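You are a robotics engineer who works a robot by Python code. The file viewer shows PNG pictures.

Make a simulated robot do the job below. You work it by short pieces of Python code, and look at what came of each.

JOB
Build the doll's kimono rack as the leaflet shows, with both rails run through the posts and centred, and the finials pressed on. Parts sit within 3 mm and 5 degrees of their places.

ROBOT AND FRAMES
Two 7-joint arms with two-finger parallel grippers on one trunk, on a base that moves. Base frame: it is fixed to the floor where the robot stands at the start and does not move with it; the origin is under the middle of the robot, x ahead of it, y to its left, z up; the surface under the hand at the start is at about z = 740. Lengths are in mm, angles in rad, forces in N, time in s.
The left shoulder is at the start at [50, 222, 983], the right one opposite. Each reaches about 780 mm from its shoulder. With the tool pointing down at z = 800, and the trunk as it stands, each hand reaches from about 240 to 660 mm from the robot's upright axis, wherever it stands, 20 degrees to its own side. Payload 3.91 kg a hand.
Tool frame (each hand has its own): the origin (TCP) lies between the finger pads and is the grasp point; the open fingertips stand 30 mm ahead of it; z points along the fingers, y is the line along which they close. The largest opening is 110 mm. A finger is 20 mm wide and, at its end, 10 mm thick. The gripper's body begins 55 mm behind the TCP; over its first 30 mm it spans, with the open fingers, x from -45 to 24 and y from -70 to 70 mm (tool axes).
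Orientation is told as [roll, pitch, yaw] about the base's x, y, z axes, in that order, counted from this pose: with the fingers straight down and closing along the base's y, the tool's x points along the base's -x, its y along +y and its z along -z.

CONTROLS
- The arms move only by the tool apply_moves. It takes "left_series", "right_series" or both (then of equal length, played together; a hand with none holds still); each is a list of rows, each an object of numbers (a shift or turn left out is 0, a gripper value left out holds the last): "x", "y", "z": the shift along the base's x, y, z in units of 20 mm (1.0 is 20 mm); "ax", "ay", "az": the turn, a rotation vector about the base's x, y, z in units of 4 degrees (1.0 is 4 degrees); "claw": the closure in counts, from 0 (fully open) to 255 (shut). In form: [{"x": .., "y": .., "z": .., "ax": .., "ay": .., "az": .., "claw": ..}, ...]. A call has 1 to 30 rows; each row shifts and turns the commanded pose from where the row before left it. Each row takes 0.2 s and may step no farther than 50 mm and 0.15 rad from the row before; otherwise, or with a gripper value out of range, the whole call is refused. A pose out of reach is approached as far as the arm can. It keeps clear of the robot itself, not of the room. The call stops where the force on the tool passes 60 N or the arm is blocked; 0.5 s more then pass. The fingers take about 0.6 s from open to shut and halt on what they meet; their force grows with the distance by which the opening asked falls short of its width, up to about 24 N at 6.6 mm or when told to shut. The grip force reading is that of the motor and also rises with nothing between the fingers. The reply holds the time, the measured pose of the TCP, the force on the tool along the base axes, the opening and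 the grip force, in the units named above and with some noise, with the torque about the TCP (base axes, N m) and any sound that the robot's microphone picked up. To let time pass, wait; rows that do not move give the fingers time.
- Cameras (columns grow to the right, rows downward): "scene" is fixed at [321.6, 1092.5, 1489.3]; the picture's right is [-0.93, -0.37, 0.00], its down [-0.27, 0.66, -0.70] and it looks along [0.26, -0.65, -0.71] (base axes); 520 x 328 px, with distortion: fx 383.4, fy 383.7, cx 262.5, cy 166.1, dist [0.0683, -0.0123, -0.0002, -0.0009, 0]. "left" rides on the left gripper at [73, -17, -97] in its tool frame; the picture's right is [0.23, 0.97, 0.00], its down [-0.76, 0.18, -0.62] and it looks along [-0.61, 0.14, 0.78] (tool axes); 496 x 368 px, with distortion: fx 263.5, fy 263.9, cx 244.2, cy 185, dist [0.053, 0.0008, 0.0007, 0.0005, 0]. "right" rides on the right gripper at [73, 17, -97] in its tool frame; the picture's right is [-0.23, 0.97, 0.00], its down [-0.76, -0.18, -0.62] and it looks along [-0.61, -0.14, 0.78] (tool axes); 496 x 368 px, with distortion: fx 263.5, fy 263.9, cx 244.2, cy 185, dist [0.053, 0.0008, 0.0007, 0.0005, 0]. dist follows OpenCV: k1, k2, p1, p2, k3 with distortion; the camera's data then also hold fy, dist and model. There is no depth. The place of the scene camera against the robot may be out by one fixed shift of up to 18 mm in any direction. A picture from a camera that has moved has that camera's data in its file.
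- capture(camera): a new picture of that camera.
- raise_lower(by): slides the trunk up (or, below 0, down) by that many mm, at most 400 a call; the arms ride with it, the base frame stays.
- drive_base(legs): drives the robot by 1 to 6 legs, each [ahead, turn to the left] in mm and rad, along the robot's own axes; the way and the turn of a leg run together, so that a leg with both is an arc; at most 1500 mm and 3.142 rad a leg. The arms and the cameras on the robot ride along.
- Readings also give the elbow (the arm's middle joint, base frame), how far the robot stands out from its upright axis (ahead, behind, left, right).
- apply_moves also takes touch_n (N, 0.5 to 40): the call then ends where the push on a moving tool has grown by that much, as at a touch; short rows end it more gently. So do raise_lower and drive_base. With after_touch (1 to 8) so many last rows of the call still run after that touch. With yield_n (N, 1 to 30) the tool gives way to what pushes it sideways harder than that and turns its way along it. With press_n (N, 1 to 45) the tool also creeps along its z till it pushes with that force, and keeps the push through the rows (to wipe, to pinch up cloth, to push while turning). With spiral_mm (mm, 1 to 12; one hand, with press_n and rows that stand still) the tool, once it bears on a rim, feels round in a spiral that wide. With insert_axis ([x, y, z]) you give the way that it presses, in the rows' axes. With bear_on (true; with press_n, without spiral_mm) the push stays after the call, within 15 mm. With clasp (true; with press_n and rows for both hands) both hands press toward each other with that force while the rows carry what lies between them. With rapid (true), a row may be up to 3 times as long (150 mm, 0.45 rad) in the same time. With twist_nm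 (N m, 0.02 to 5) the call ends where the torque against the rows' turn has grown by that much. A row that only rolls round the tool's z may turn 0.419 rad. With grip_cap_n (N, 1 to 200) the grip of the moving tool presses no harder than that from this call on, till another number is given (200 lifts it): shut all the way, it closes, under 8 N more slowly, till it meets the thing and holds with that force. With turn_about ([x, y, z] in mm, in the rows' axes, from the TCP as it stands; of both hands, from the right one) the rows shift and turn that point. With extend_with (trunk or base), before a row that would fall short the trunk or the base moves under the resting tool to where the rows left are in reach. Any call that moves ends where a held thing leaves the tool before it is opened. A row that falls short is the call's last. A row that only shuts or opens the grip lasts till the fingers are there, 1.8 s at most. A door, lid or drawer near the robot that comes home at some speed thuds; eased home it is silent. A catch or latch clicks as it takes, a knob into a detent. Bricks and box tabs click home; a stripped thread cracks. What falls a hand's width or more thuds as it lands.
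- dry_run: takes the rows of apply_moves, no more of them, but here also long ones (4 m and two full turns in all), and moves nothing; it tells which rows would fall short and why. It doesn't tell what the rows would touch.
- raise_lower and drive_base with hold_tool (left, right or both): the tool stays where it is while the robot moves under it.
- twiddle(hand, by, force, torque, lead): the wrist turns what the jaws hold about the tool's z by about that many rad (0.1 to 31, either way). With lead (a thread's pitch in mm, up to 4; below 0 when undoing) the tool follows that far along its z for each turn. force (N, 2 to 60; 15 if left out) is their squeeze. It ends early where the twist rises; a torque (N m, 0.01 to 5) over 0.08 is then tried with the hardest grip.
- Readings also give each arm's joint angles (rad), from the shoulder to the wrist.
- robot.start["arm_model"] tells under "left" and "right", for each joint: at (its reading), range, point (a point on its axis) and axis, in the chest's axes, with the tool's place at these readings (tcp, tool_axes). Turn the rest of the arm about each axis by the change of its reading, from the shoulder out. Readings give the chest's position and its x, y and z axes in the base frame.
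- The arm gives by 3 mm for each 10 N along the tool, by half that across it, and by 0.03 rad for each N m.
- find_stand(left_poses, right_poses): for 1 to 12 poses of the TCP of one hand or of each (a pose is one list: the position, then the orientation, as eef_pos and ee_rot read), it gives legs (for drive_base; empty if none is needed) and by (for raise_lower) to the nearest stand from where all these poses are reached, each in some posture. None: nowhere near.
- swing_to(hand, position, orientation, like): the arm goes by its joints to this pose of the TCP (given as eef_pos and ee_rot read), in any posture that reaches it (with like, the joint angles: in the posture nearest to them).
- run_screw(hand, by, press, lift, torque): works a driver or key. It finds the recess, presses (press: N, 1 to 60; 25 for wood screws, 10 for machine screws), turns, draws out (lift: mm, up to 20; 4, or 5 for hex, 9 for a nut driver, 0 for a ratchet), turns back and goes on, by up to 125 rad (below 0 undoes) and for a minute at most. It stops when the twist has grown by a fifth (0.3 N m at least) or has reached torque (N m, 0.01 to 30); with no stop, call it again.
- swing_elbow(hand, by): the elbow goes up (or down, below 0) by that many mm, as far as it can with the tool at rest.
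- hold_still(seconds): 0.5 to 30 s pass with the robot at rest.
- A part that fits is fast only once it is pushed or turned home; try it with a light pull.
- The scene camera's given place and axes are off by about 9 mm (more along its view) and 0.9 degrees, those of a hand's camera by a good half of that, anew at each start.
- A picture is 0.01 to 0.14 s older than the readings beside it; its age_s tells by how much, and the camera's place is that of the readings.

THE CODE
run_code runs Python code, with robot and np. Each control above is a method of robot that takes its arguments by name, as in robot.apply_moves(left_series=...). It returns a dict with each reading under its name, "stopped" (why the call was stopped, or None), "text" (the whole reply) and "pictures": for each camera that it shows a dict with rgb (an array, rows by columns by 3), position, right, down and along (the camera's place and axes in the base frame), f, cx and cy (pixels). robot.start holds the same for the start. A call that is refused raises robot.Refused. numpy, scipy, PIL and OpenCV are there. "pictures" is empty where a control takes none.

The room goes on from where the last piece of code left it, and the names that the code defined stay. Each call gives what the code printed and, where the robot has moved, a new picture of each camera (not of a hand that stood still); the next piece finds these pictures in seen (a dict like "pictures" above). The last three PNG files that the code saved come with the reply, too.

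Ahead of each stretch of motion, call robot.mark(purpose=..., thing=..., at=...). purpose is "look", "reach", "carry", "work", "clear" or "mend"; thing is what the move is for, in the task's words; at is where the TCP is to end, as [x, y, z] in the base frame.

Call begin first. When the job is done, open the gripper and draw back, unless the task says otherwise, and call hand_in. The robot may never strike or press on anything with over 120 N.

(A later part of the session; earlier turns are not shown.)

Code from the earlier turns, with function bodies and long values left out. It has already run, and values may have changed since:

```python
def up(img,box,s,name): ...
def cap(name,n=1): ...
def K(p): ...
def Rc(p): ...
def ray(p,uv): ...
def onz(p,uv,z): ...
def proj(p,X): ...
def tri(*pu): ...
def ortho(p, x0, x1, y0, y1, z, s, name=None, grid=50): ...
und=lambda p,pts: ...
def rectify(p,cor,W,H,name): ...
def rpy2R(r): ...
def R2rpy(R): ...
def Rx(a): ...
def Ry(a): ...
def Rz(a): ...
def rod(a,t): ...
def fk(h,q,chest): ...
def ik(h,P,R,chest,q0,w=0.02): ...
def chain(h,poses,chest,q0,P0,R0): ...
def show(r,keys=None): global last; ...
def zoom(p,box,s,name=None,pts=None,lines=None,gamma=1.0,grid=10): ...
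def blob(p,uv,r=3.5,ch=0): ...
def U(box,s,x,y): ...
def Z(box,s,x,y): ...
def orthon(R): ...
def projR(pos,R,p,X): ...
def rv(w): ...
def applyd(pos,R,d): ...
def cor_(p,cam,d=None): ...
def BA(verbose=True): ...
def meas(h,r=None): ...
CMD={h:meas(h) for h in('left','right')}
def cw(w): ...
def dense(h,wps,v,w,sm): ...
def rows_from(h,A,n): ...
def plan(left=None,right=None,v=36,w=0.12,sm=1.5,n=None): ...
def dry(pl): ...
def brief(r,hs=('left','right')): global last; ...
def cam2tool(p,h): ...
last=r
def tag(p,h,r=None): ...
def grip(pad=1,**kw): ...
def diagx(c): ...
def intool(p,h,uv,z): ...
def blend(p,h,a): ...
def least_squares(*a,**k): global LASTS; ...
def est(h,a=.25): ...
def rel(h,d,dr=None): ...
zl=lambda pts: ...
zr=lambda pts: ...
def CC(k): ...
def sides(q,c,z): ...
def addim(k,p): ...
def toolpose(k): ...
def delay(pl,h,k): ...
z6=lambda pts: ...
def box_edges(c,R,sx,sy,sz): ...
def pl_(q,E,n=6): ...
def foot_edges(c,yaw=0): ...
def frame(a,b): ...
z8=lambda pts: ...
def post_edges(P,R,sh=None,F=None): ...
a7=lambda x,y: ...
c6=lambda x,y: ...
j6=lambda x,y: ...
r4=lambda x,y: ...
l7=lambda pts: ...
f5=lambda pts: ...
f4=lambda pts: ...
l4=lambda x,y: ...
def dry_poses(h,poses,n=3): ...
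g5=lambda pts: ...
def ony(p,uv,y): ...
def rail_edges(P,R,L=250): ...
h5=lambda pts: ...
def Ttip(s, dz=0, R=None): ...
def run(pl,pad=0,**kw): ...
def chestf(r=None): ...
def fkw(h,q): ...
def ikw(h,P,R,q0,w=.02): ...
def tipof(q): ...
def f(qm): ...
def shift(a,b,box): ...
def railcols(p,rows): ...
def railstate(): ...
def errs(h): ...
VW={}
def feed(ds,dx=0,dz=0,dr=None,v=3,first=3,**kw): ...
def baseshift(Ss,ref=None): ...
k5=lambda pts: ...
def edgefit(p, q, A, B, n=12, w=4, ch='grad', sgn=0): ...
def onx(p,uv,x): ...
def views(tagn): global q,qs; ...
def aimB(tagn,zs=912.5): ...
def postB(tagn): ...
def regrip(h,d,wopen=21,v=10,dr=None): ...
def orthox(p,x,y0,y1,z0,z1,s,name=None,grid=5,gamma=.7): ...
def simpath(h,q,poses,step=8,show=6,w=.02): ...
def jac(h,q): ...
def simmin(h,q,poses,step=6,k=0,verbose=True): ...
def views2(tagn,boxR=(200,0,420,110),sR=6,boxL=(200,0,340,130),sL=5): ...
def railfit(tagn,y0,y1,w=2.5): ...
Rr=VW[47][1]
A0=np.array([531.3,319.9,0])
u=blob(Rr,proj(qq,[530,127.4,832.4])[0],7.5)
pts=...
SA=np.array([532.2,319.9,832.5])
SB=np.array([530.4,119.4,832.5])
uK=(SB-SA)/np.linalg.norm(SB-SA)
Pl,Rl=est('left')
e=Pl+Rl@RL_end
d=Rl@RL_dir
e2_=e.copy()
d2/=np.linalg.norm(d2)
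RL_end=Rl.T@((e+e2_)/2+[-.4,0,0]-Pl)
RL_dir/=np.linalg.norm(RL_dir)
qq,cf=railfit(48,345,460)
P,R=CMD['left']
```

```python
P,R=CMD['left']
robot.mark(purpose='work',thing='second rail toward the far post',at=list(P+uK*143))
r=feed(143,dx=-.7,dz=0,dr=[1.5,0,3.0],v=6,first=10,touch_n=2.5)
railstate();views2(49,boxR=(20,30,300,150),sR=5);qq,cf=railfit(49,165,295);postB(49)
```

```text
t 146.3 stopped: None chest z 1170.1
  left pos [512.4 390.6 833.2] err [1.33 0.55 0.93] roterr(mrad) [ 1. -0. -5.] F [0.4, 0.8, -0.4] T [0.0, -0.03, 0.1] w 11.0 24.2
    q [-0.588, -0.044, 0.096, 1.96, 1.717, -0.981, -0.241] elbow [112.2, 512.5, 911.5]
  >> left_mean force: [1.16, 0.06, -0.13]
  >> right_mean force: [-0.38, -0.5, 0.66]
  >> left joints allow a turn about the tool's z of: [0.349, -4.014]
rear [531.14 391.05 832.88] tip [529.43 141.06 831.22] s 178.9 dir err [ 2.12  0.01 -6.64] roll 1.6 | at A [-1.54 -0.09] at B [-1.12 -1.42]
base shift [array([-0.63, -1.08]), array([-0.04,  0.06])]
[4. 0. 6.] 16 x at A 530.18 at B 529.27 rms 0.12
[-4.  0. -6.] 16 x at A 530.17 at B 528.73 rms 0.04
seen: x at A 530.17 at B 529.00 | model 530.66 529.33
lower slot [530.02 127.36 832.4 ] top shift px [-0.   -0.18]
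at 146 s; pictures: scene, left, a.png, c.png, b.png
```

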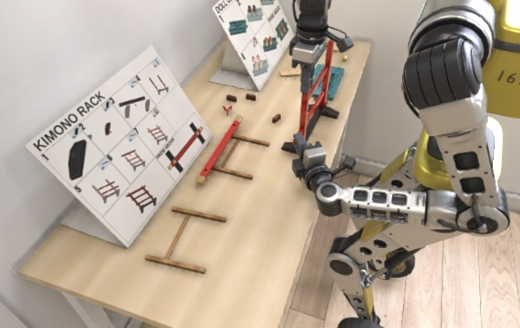

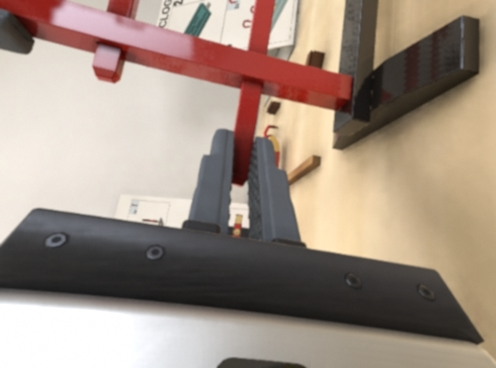

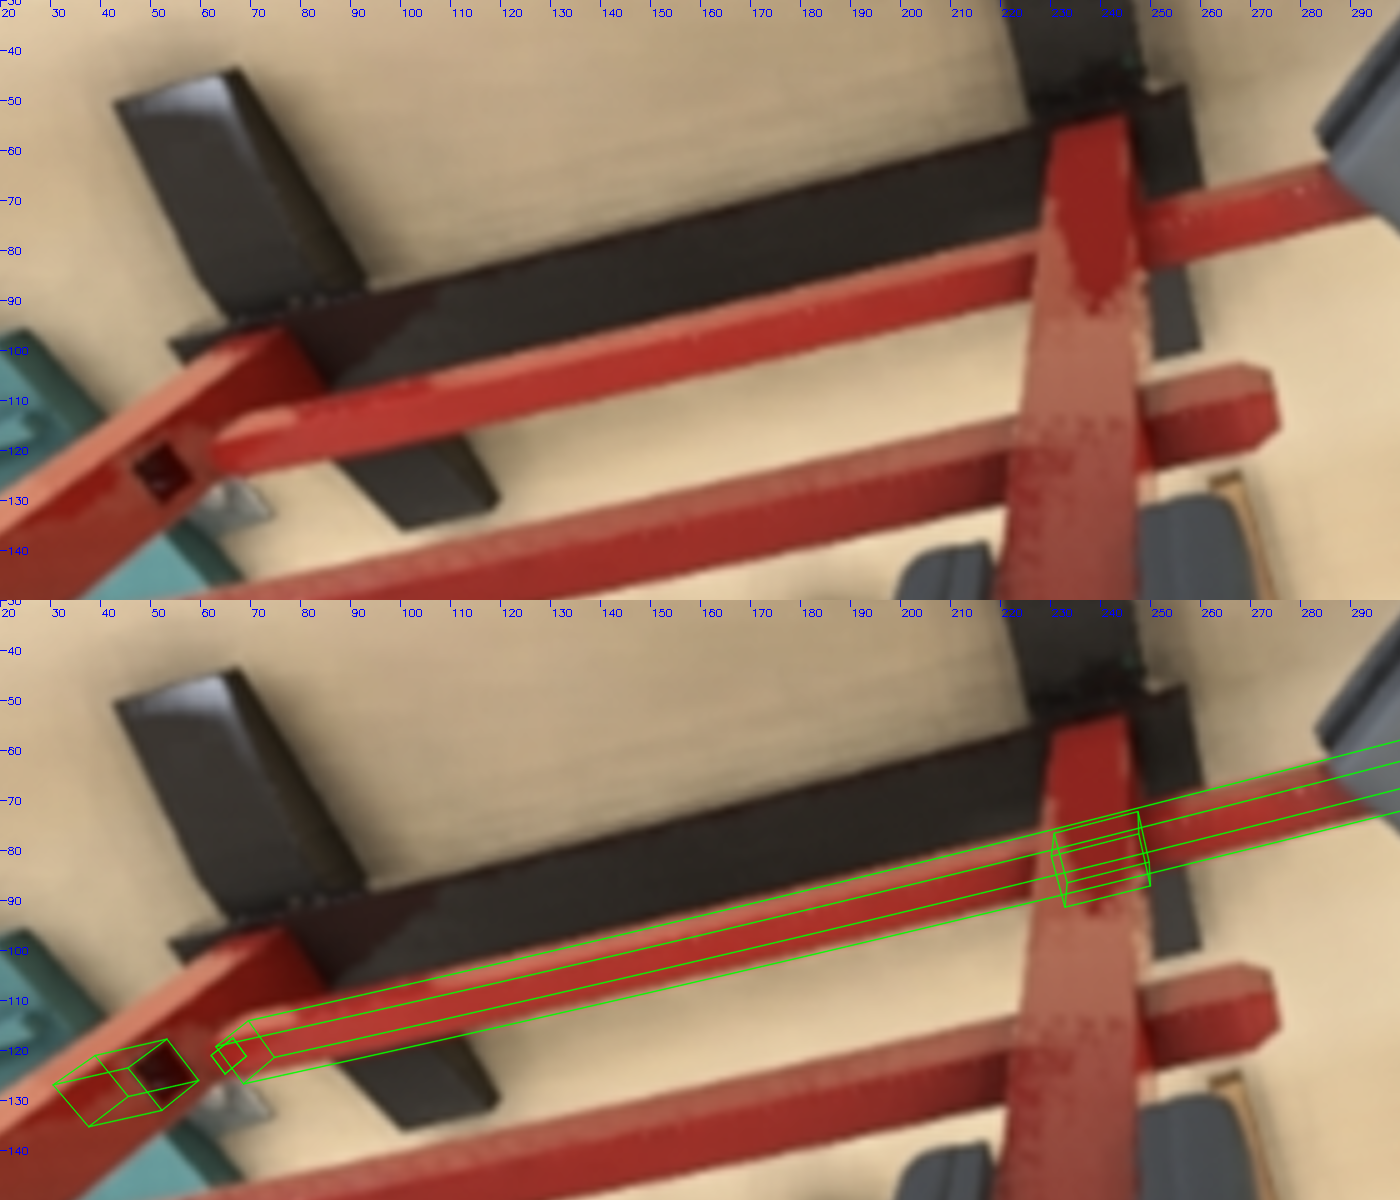

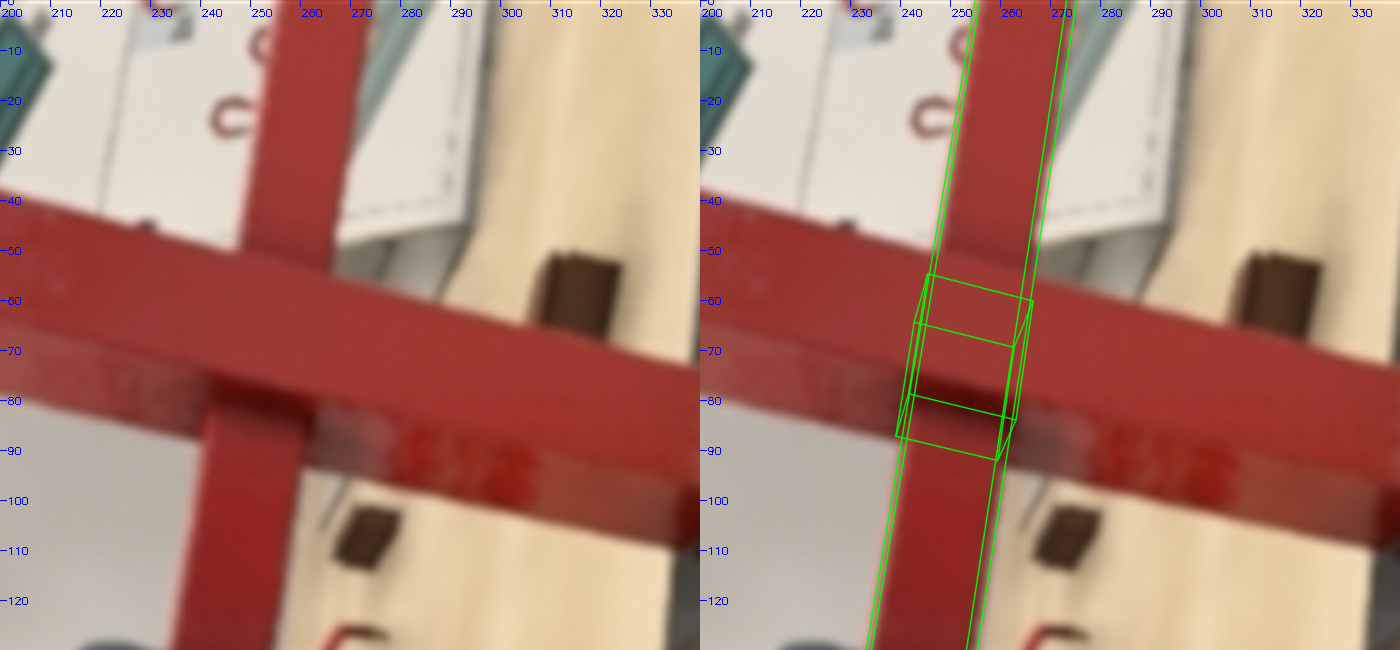

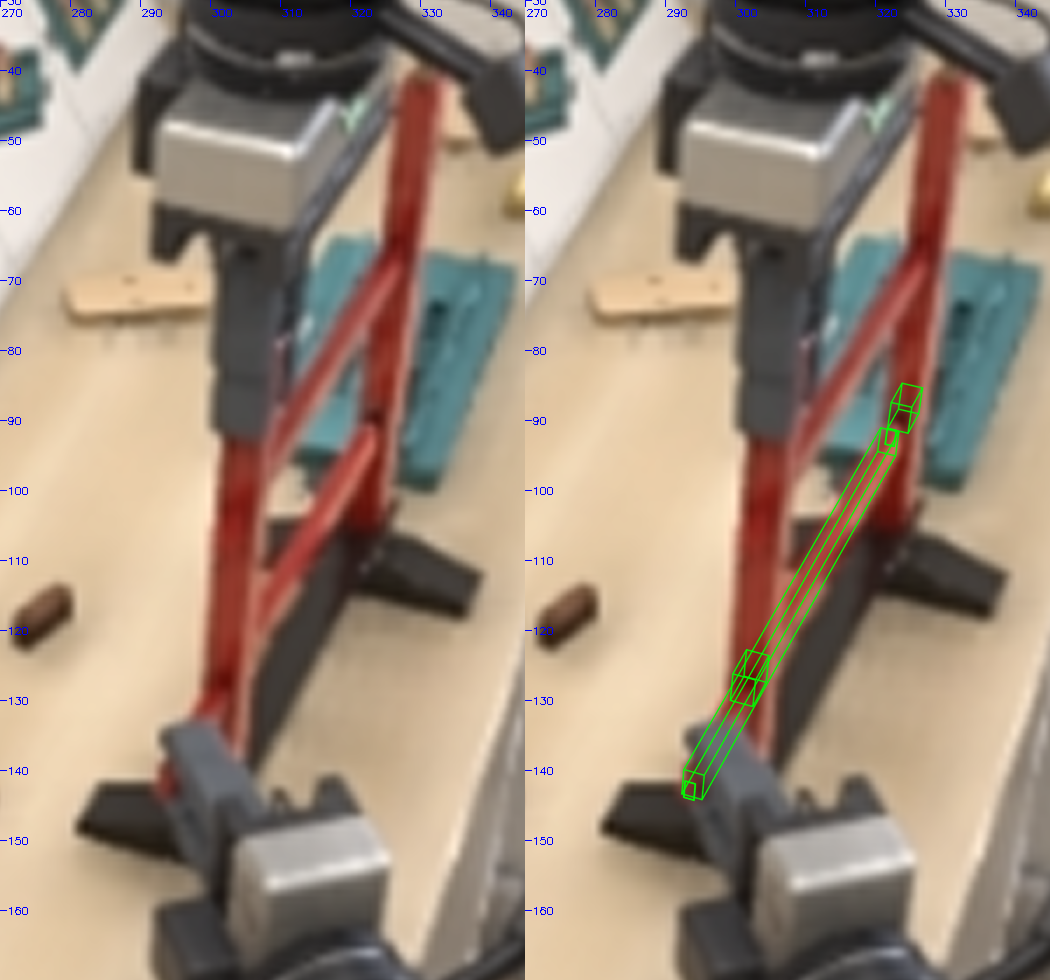

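```python
P,R=CMD['left']
robot.mark(purpose='work',thing='second rail into the far post',at=list(P+uK*12))
r=feed(12,dx=1.2,dz=-.1,dr=[-5.5,0,0],v=3,first=5,touch_n=2.5)
railstate();views2(50,boxR=(20,80,140,150),sR=10);qq,cf=railfit(50,160,295)
```

```text
t 148.0 stopped: None chest z 1170.1
  left pos [514.  379.3 832.6] err [1.84 1.25 0.43] roterr(mrad) [ 2. -1. -3.] F [-0.5, 0.8, -1.8] T [0.11, 0.02, 0.04] w 11.0 24.1
    q [-0.585, -0.063, 0.072, 1.957, 1.698, -0.965, -0.248] elbow [115.8, 506.2, 912.1]
  >> left_mean force: [-0.29, 0.36, -1.62]
  >> right_mean force: [0.07, -0.39, 1.05]
  >> left joints allow a turn about the tool's z of: [0.0, -4.014]
rear [533.06 379.61 833.39] tip [531.49 129.61 833.16] s 190.3 dir err [ 2.66 -0.02 -0.91] roll 0.4 | at A [0.49 0.84] at B [1.02 0.65]
base shift [array([-0.26, -5.2 ]), array([-0.03,  0.06])]
[4. 0. 6.] 16 x at A 532.61 at B 530.76 rms 0.07
[-4.  0. -6.] 16 x at A 531.56 at B 530.82 rms 0.08
seen: x at A 532.09 at B 530.79 | model 532.69 531.47
at 148 s; pictures: scene, left, a.png, c.png, b.png
```

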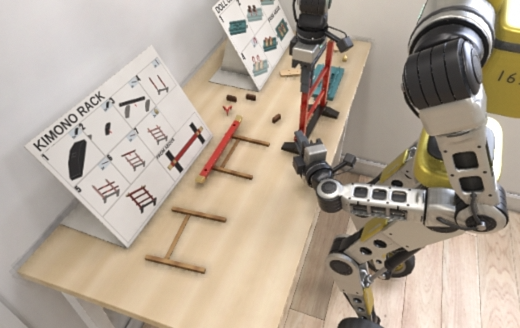

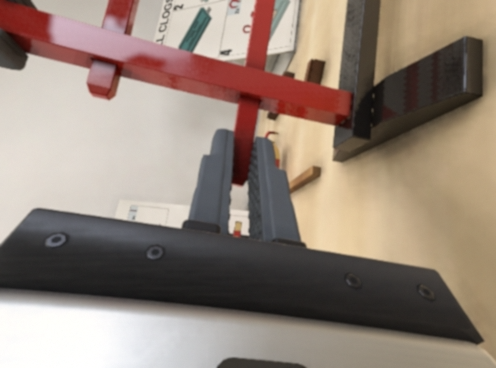

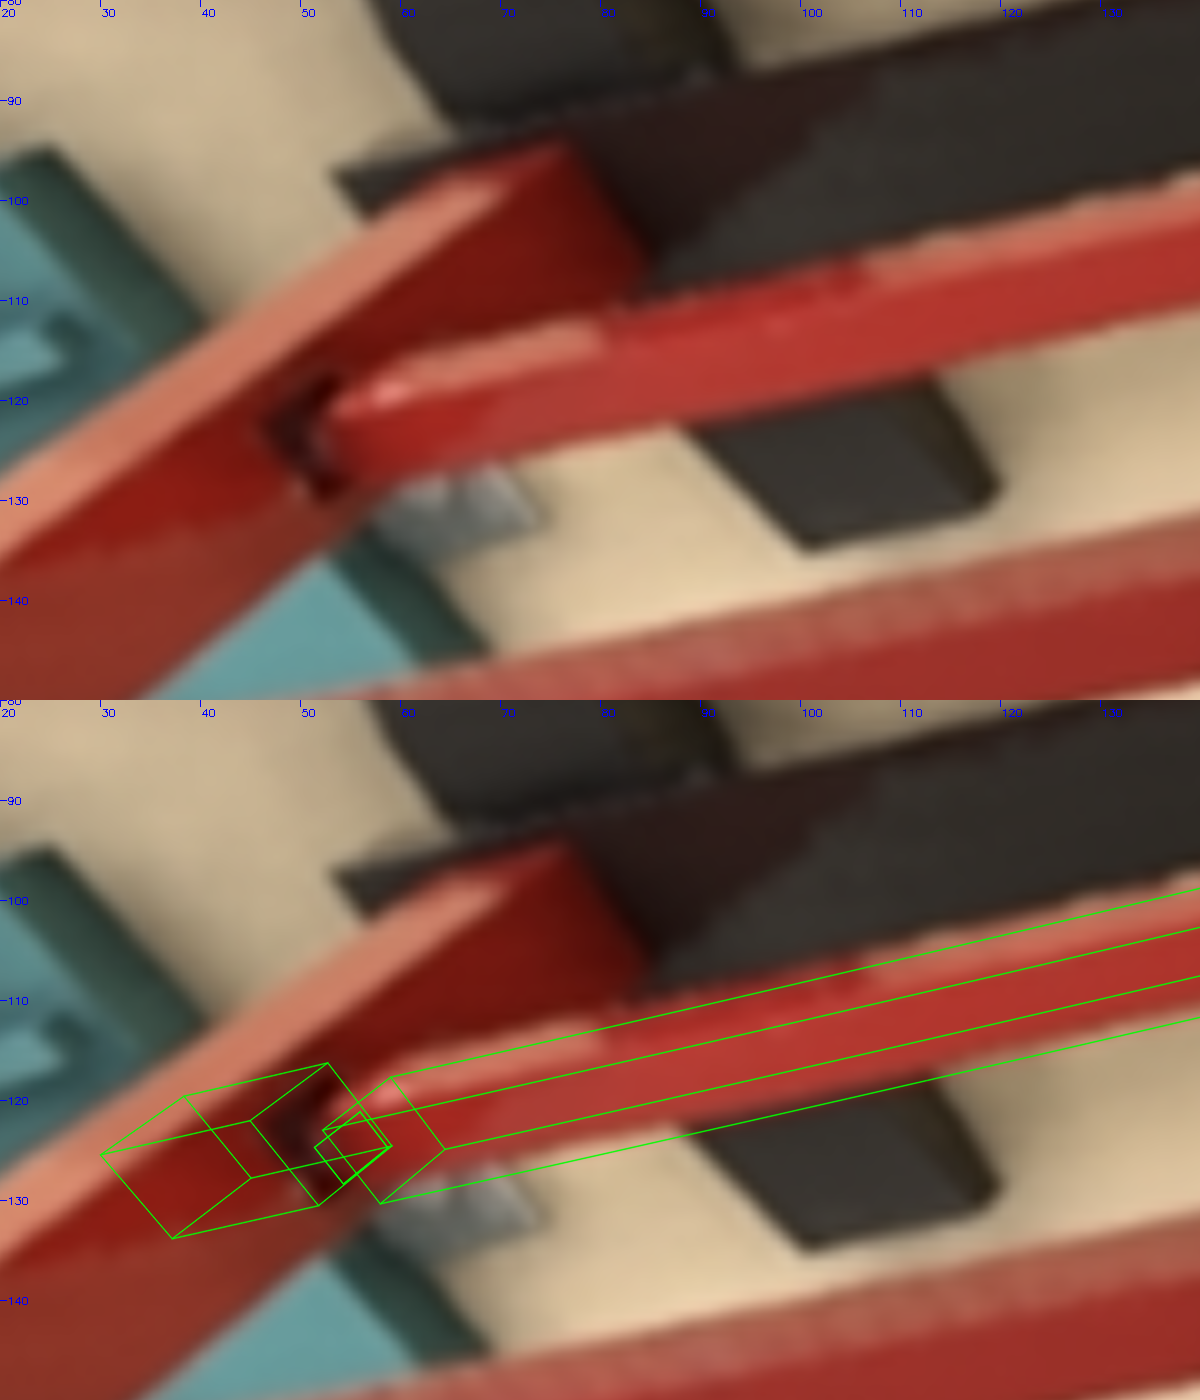

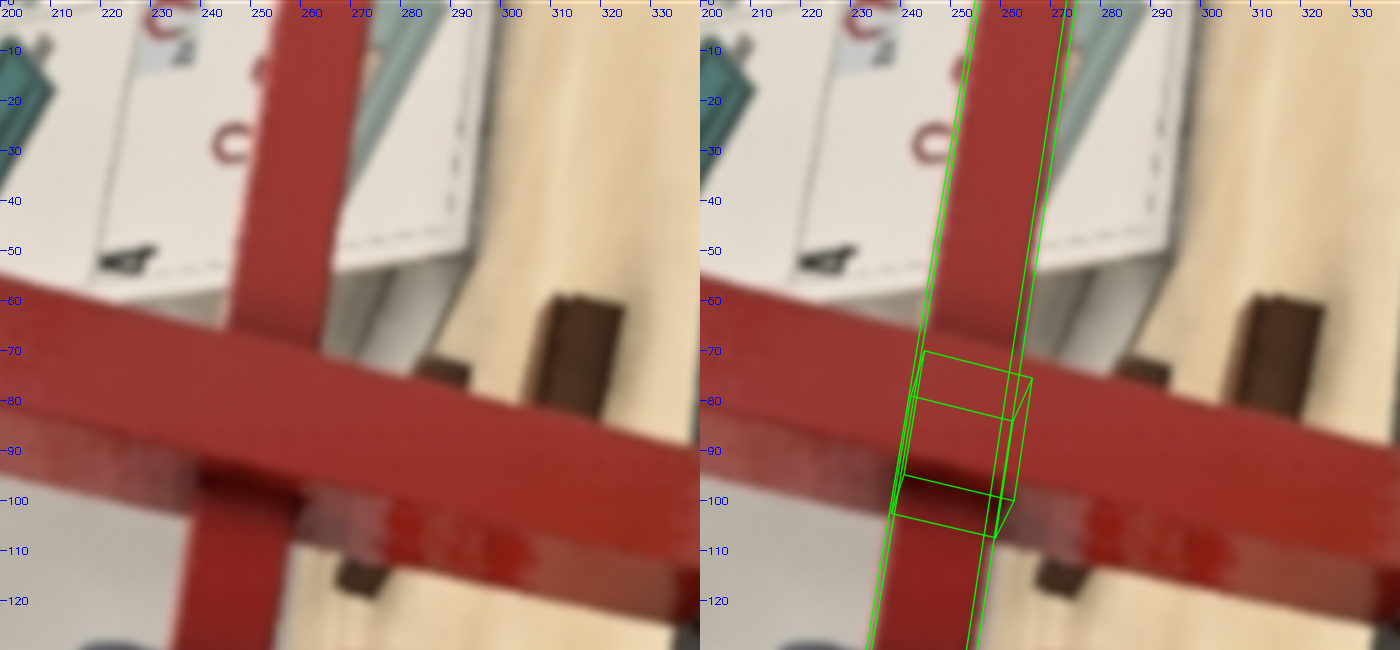

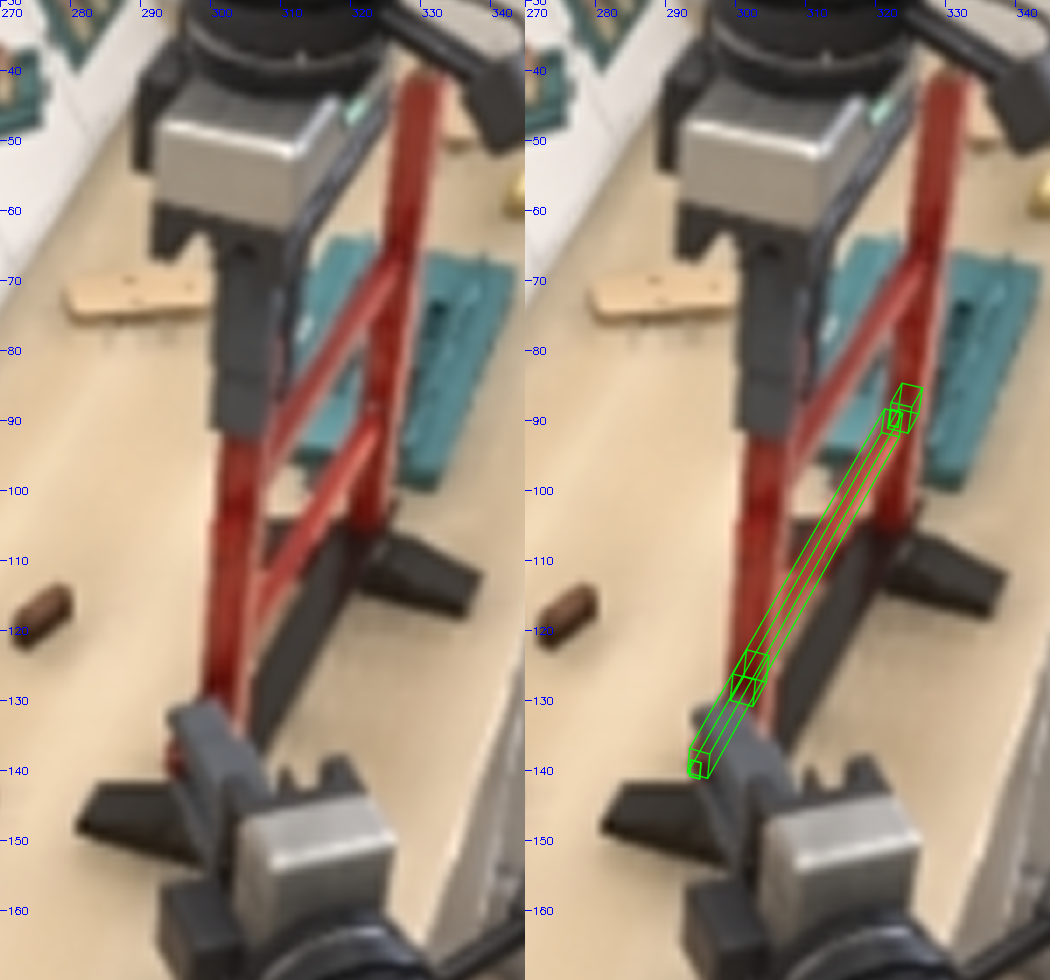

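```python
P,R=CMD['left']
robot.mark(purpose='work',thing='second rail through the far post',at=list(P+uK*17.5))
r=feed(17.5,dx=-.4,dz=-.9,dr=[1.5,0,0],v=3,first=2,touch_n=3)
railstate();views2(51,boxR=(0,50,300,170),sR=4.5);qq,cf=railfit(51,160,295)
print('B top shift',shift(VW[37][0],VW[51][0],(324,41,335,47)),'foot B in right cam',shift(VW[48][1],VW[51][1],(40,40,80,75)),'table ref',shift(VW[48][1],VW[51][1],(170,148,195,168)))
```

```text
t 150.2 stopped: None chest z 1169.7
  left pos [513.3 361.  831.6] err [1.69 0.45 0.33] roterr(mrad) [-2. -3. -2.] F [0.4, -0.5, -0.3] T [0.0, 0.01, 0.01] w 11.0 24.0
    q [-0.59, -0.049, 0.0, 1.948, 1.705, -0.895, -0.276] elbow [115.3, 511.2, 912.6]
  >> left_mean force: [-0.11, -0.06, 0.13]
  >> right_mean force: [0.14, -0.41, -0.14]
  >> left joints allow a turn about the tool's z of: [0.524, -4.014]
rear [532.19 362.09 830.69] tip [530.88 112.09 830.82] s 207.8 dir err [ 3.75 -0.03  0.53] roll -1.8 | at A [-0.23 -1.79] at B [ 0.52 -1.68]
base shift [array([-0.2 ,  1.19]), array([-0.03,  0.14])]
[4. 0. 6.] 16 x at A 532.15 at B 530.39 rms 0.06
[-4.  0. -6.] 16 x at A 531.95 at B 530.19 rms 0.04
seen: x at A 532.05 at B 530.29 | model 531.97 530.96
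B top shift [0.04 0.1 ] foot B in right cam [0.02 0.09] table ref [0.  0.1]
at 150 s; pictures: scene, left, a.png, c.png, b.png
```

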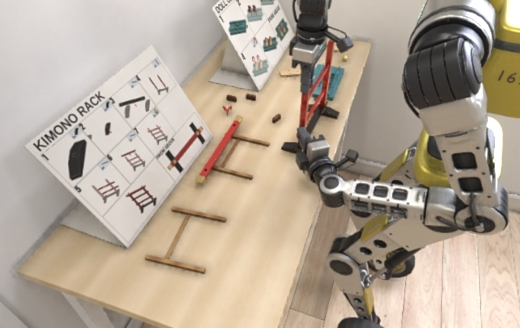

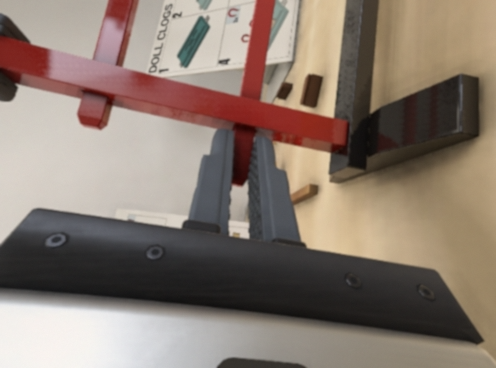

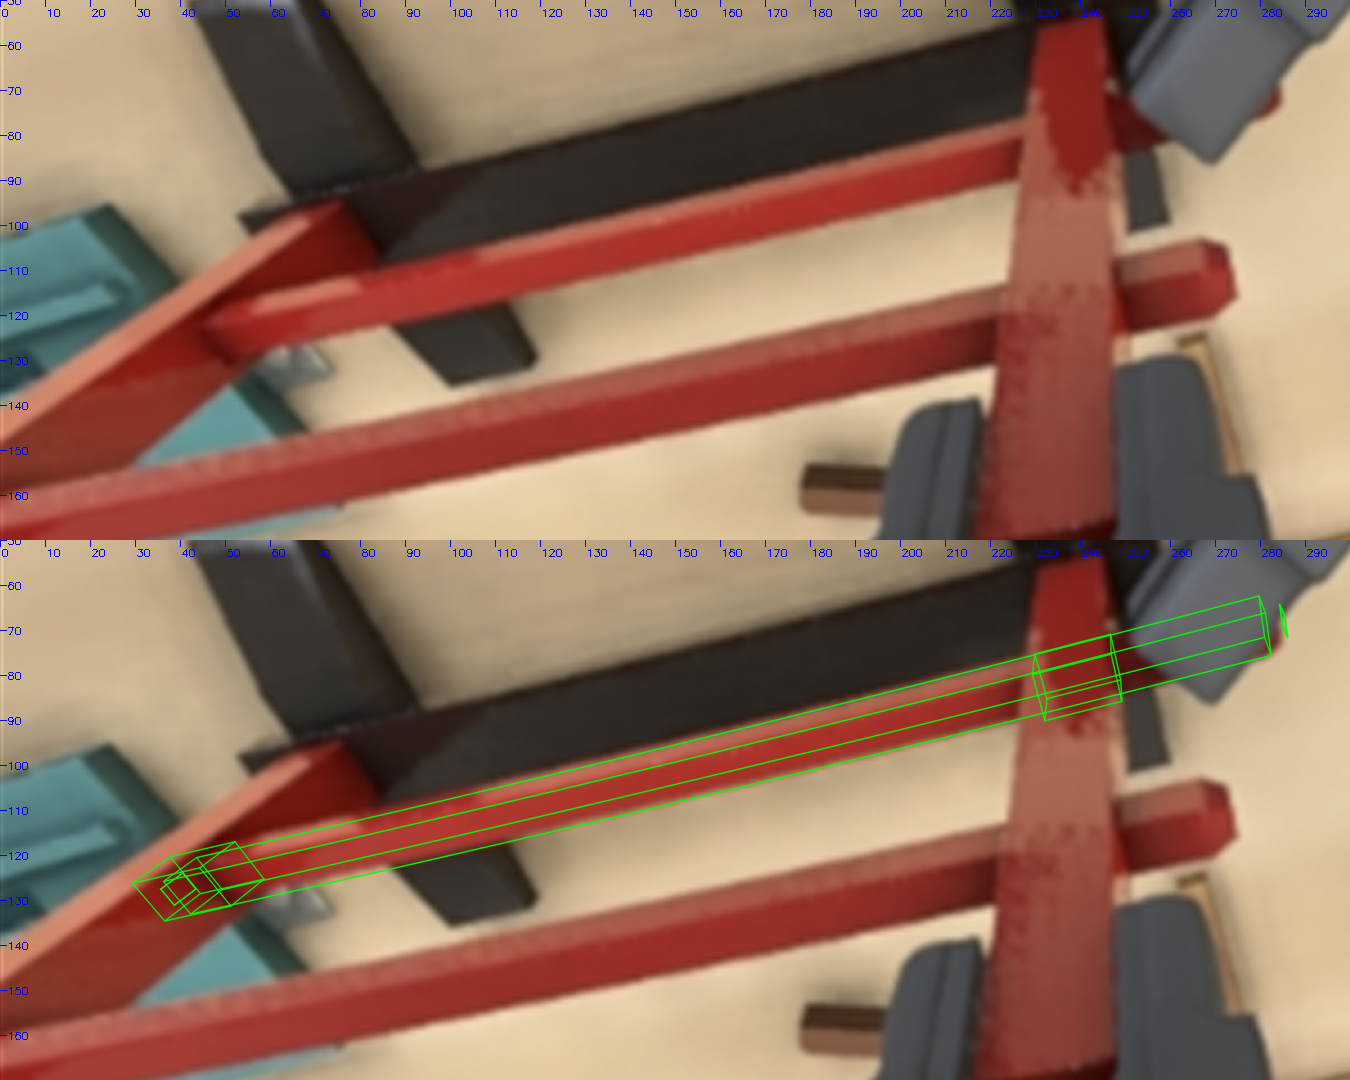

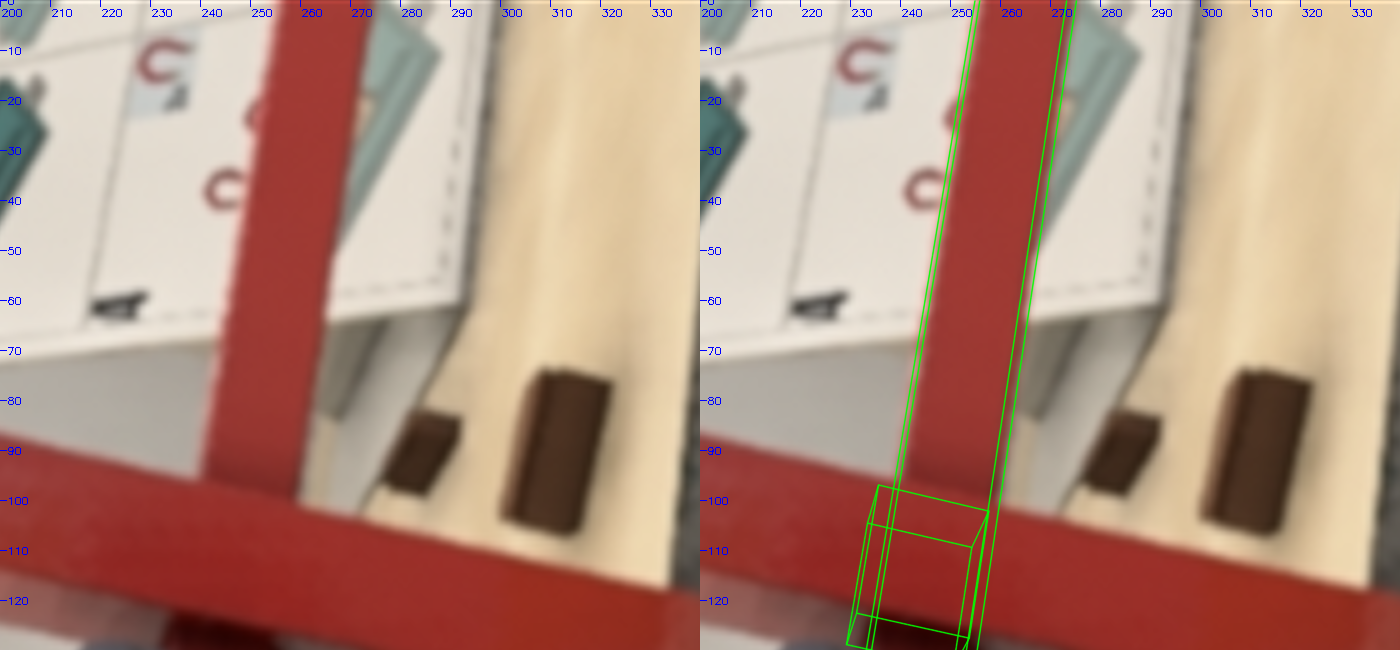

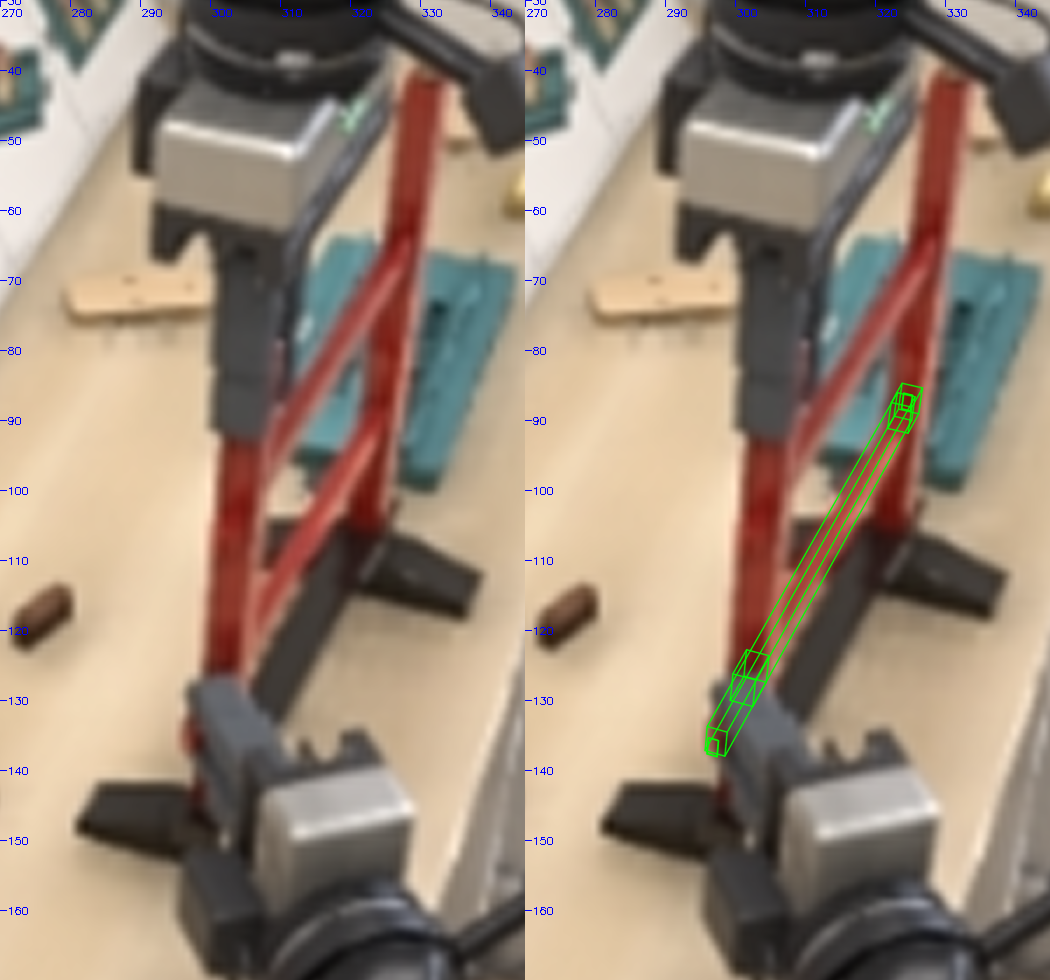

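```python
Pl,Rl=est('left');eW=Pl+Rl@RL_end
P,R=CMD['left']
robot.mark(purpose='reach',thing='end of the lower rail',at=list(P-uK*17.5+[2.5,0,0]))
r=regrip('left',-uK*17.5+[2.5,0,0])
Pl,Rl=est('left');RL_end=Rl.T@(eW-Pl);print(RL_end)
railstate();views2(52,boxR=(0,50,300,170),sR=4.5,boxL=(190,60,330,190))
def stick(L,zc,name='c.png'):
    ql=cor_(blend(L,'left',.25),'left');print('cam',ql['position']);orthox(ql,528,295,375,zc-22,zc+22,14,name)
stick(VW[52][2],832.5)
```

```text
t 152.3 stopped: None chest z 1169.7
  left pos [515.9 378.5 832.4] err [1.64 0.45 1.13] roterr(mrad) [-2. -7. -1.] F [0.7, -0.4, 2.4] T [0.0, -0.02, -0.02] w 11.0 24.4
    q [-0.578, -0.019, 0.038, 1.941, 1.74, -0.92, -0.267] elbow [116.7, 519.2, 909.2]
  >> left_mean force: [-0.05, 0.06, 1.21]
  >> right_mean force: [-0.01, 0.06, 0.2]
  >> left joints allow a turn about the tool's z of: [0.873, -4.014]
[-1.8   2.04 23.76]
rear [532.19 362.09 830.69] tip [530.74 112.09 830.81] s 207.8 dir err [ 3.2  -0.02  0.49] roll -3.5 | at A [-0.25 -1.79] at B [ 0.39 -1.69]
base shift [array([-0.24, -0.53]), array([-0.04,  0.05])]
cam [390.31 409.11 848.96]
at 152 s; pictures: scene, left, a.png, b.png, c.png
```

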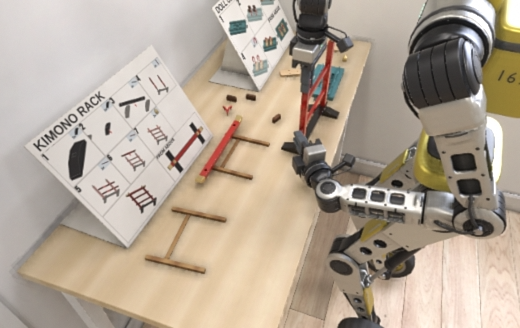

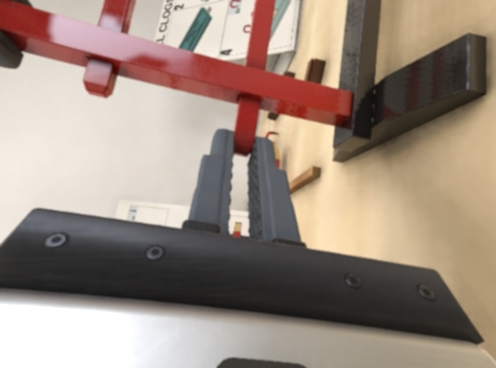

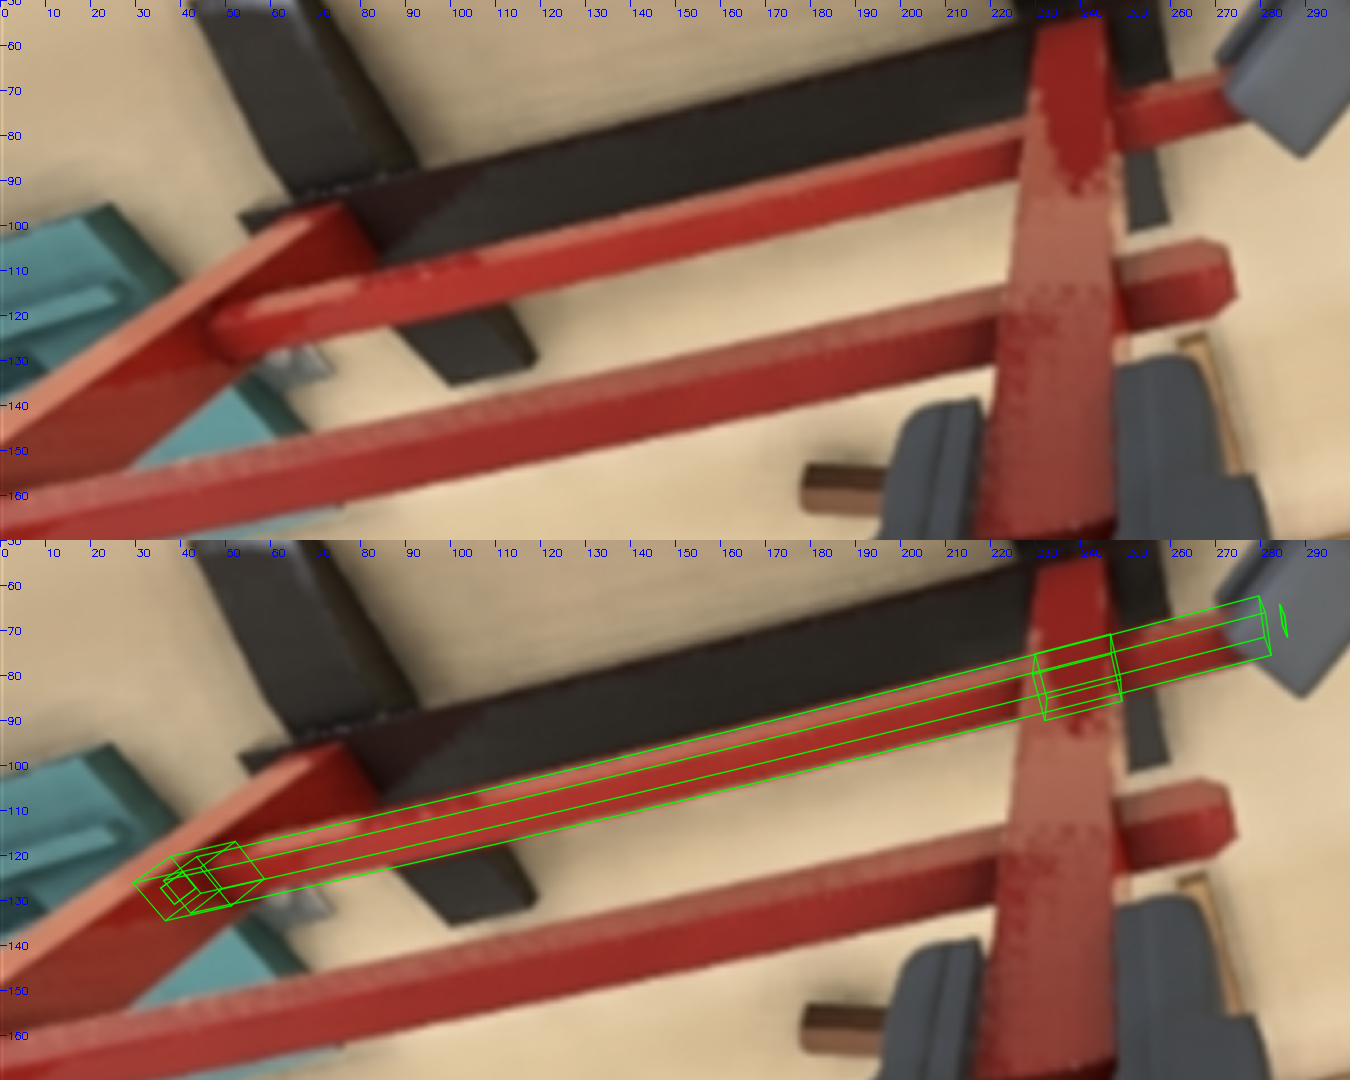

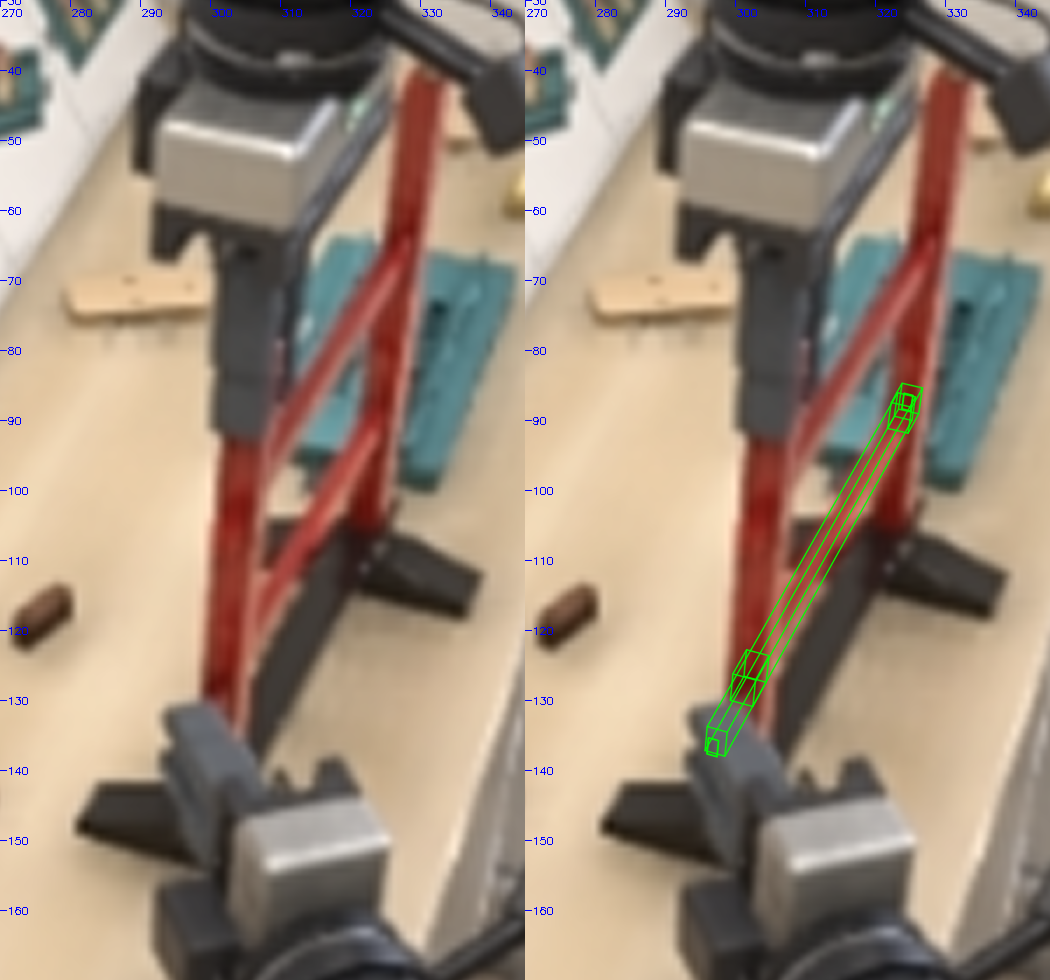

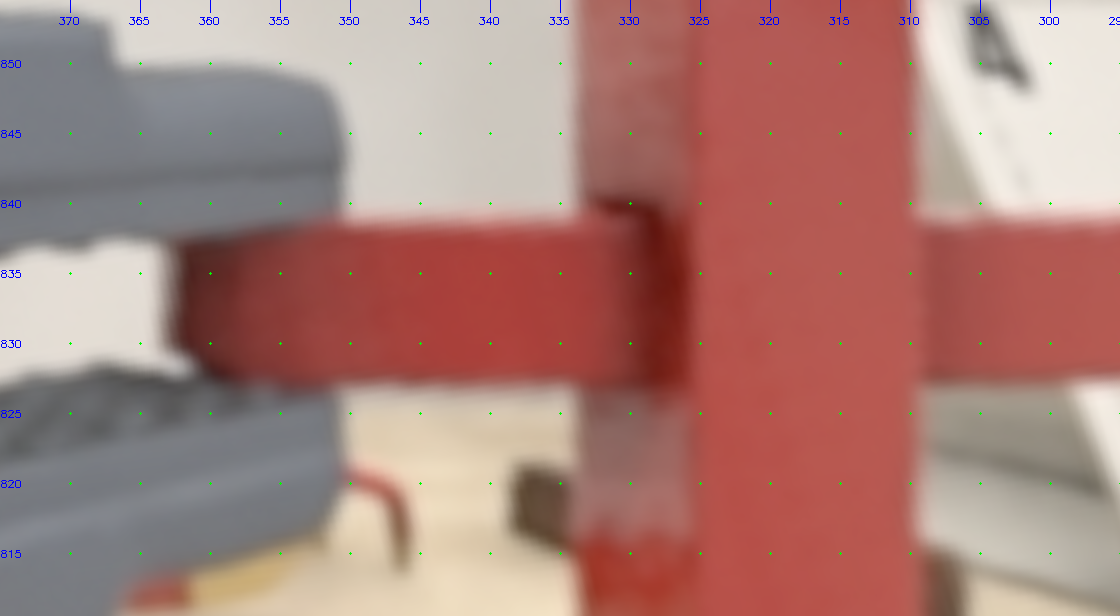

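```python
P,R=CMD['left']
robot.mark(purpose='work',thing='lower rail, centred',at=list(P+uK*15.5))
r=feed(15.5,dx=-.2,dz=.7,v=3,first=2,touch_n=3.5)
railstate();views2(53,boxR=(0,50,300,170),sR=4.5,boxL=(190,60,330,190));stick(VW[53][2],832.5)
print('B top shift',shift(VW[37][0],VW[53][0],(324,41,335,47)),'foot B in right cam',shift(VW[48][1],VW[53][1],(40,40,80,75)),'table ref',shift(VW[48][1],VW[53][1],(170,148,195,168)))
```

```text
t 154.3 stopped: None chest z 1169.7
  left pos [516.2 364.9 832. ] err [2.27 2.35 0.03] roterr(mrad) [-0. -3. -2.] F [0.5, 1.1, 0.1] T [0.05, 0.03, 0.01] w 11.0 23.9
    q [-0.583, -0.042, 0.002, 1.946, 1.707, -0.894, -0.267] elbow [116.6, 511.7, 913.1]
  >> left_mean force: [0.36, -0.18, -0.1]
  >> right_mean force: [-0.52, -0.17, 0.31]
  >> left joints allow a turn about the tool's z of: [0.524, -4.014]
rear [531.67 347.02 829.78] tip [530.08  97.03 829.6 ] s 222.9 dir err [ 2.58 -0.02 -0.72] roll -0.3 | at A [-0.7  -2.74] at B [-0.18 -2.89]
base shift [array([1.21, 0.57]), array([-0.11,  0.48])]
cam [389.89 394.11 848.57]
B top shift [0.12 0.52] foot B in right cam [0.23 0.03] table ref [0.02 0.38]
at 154 s; pictures: scene, left, a.png, b.png, c.png
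```

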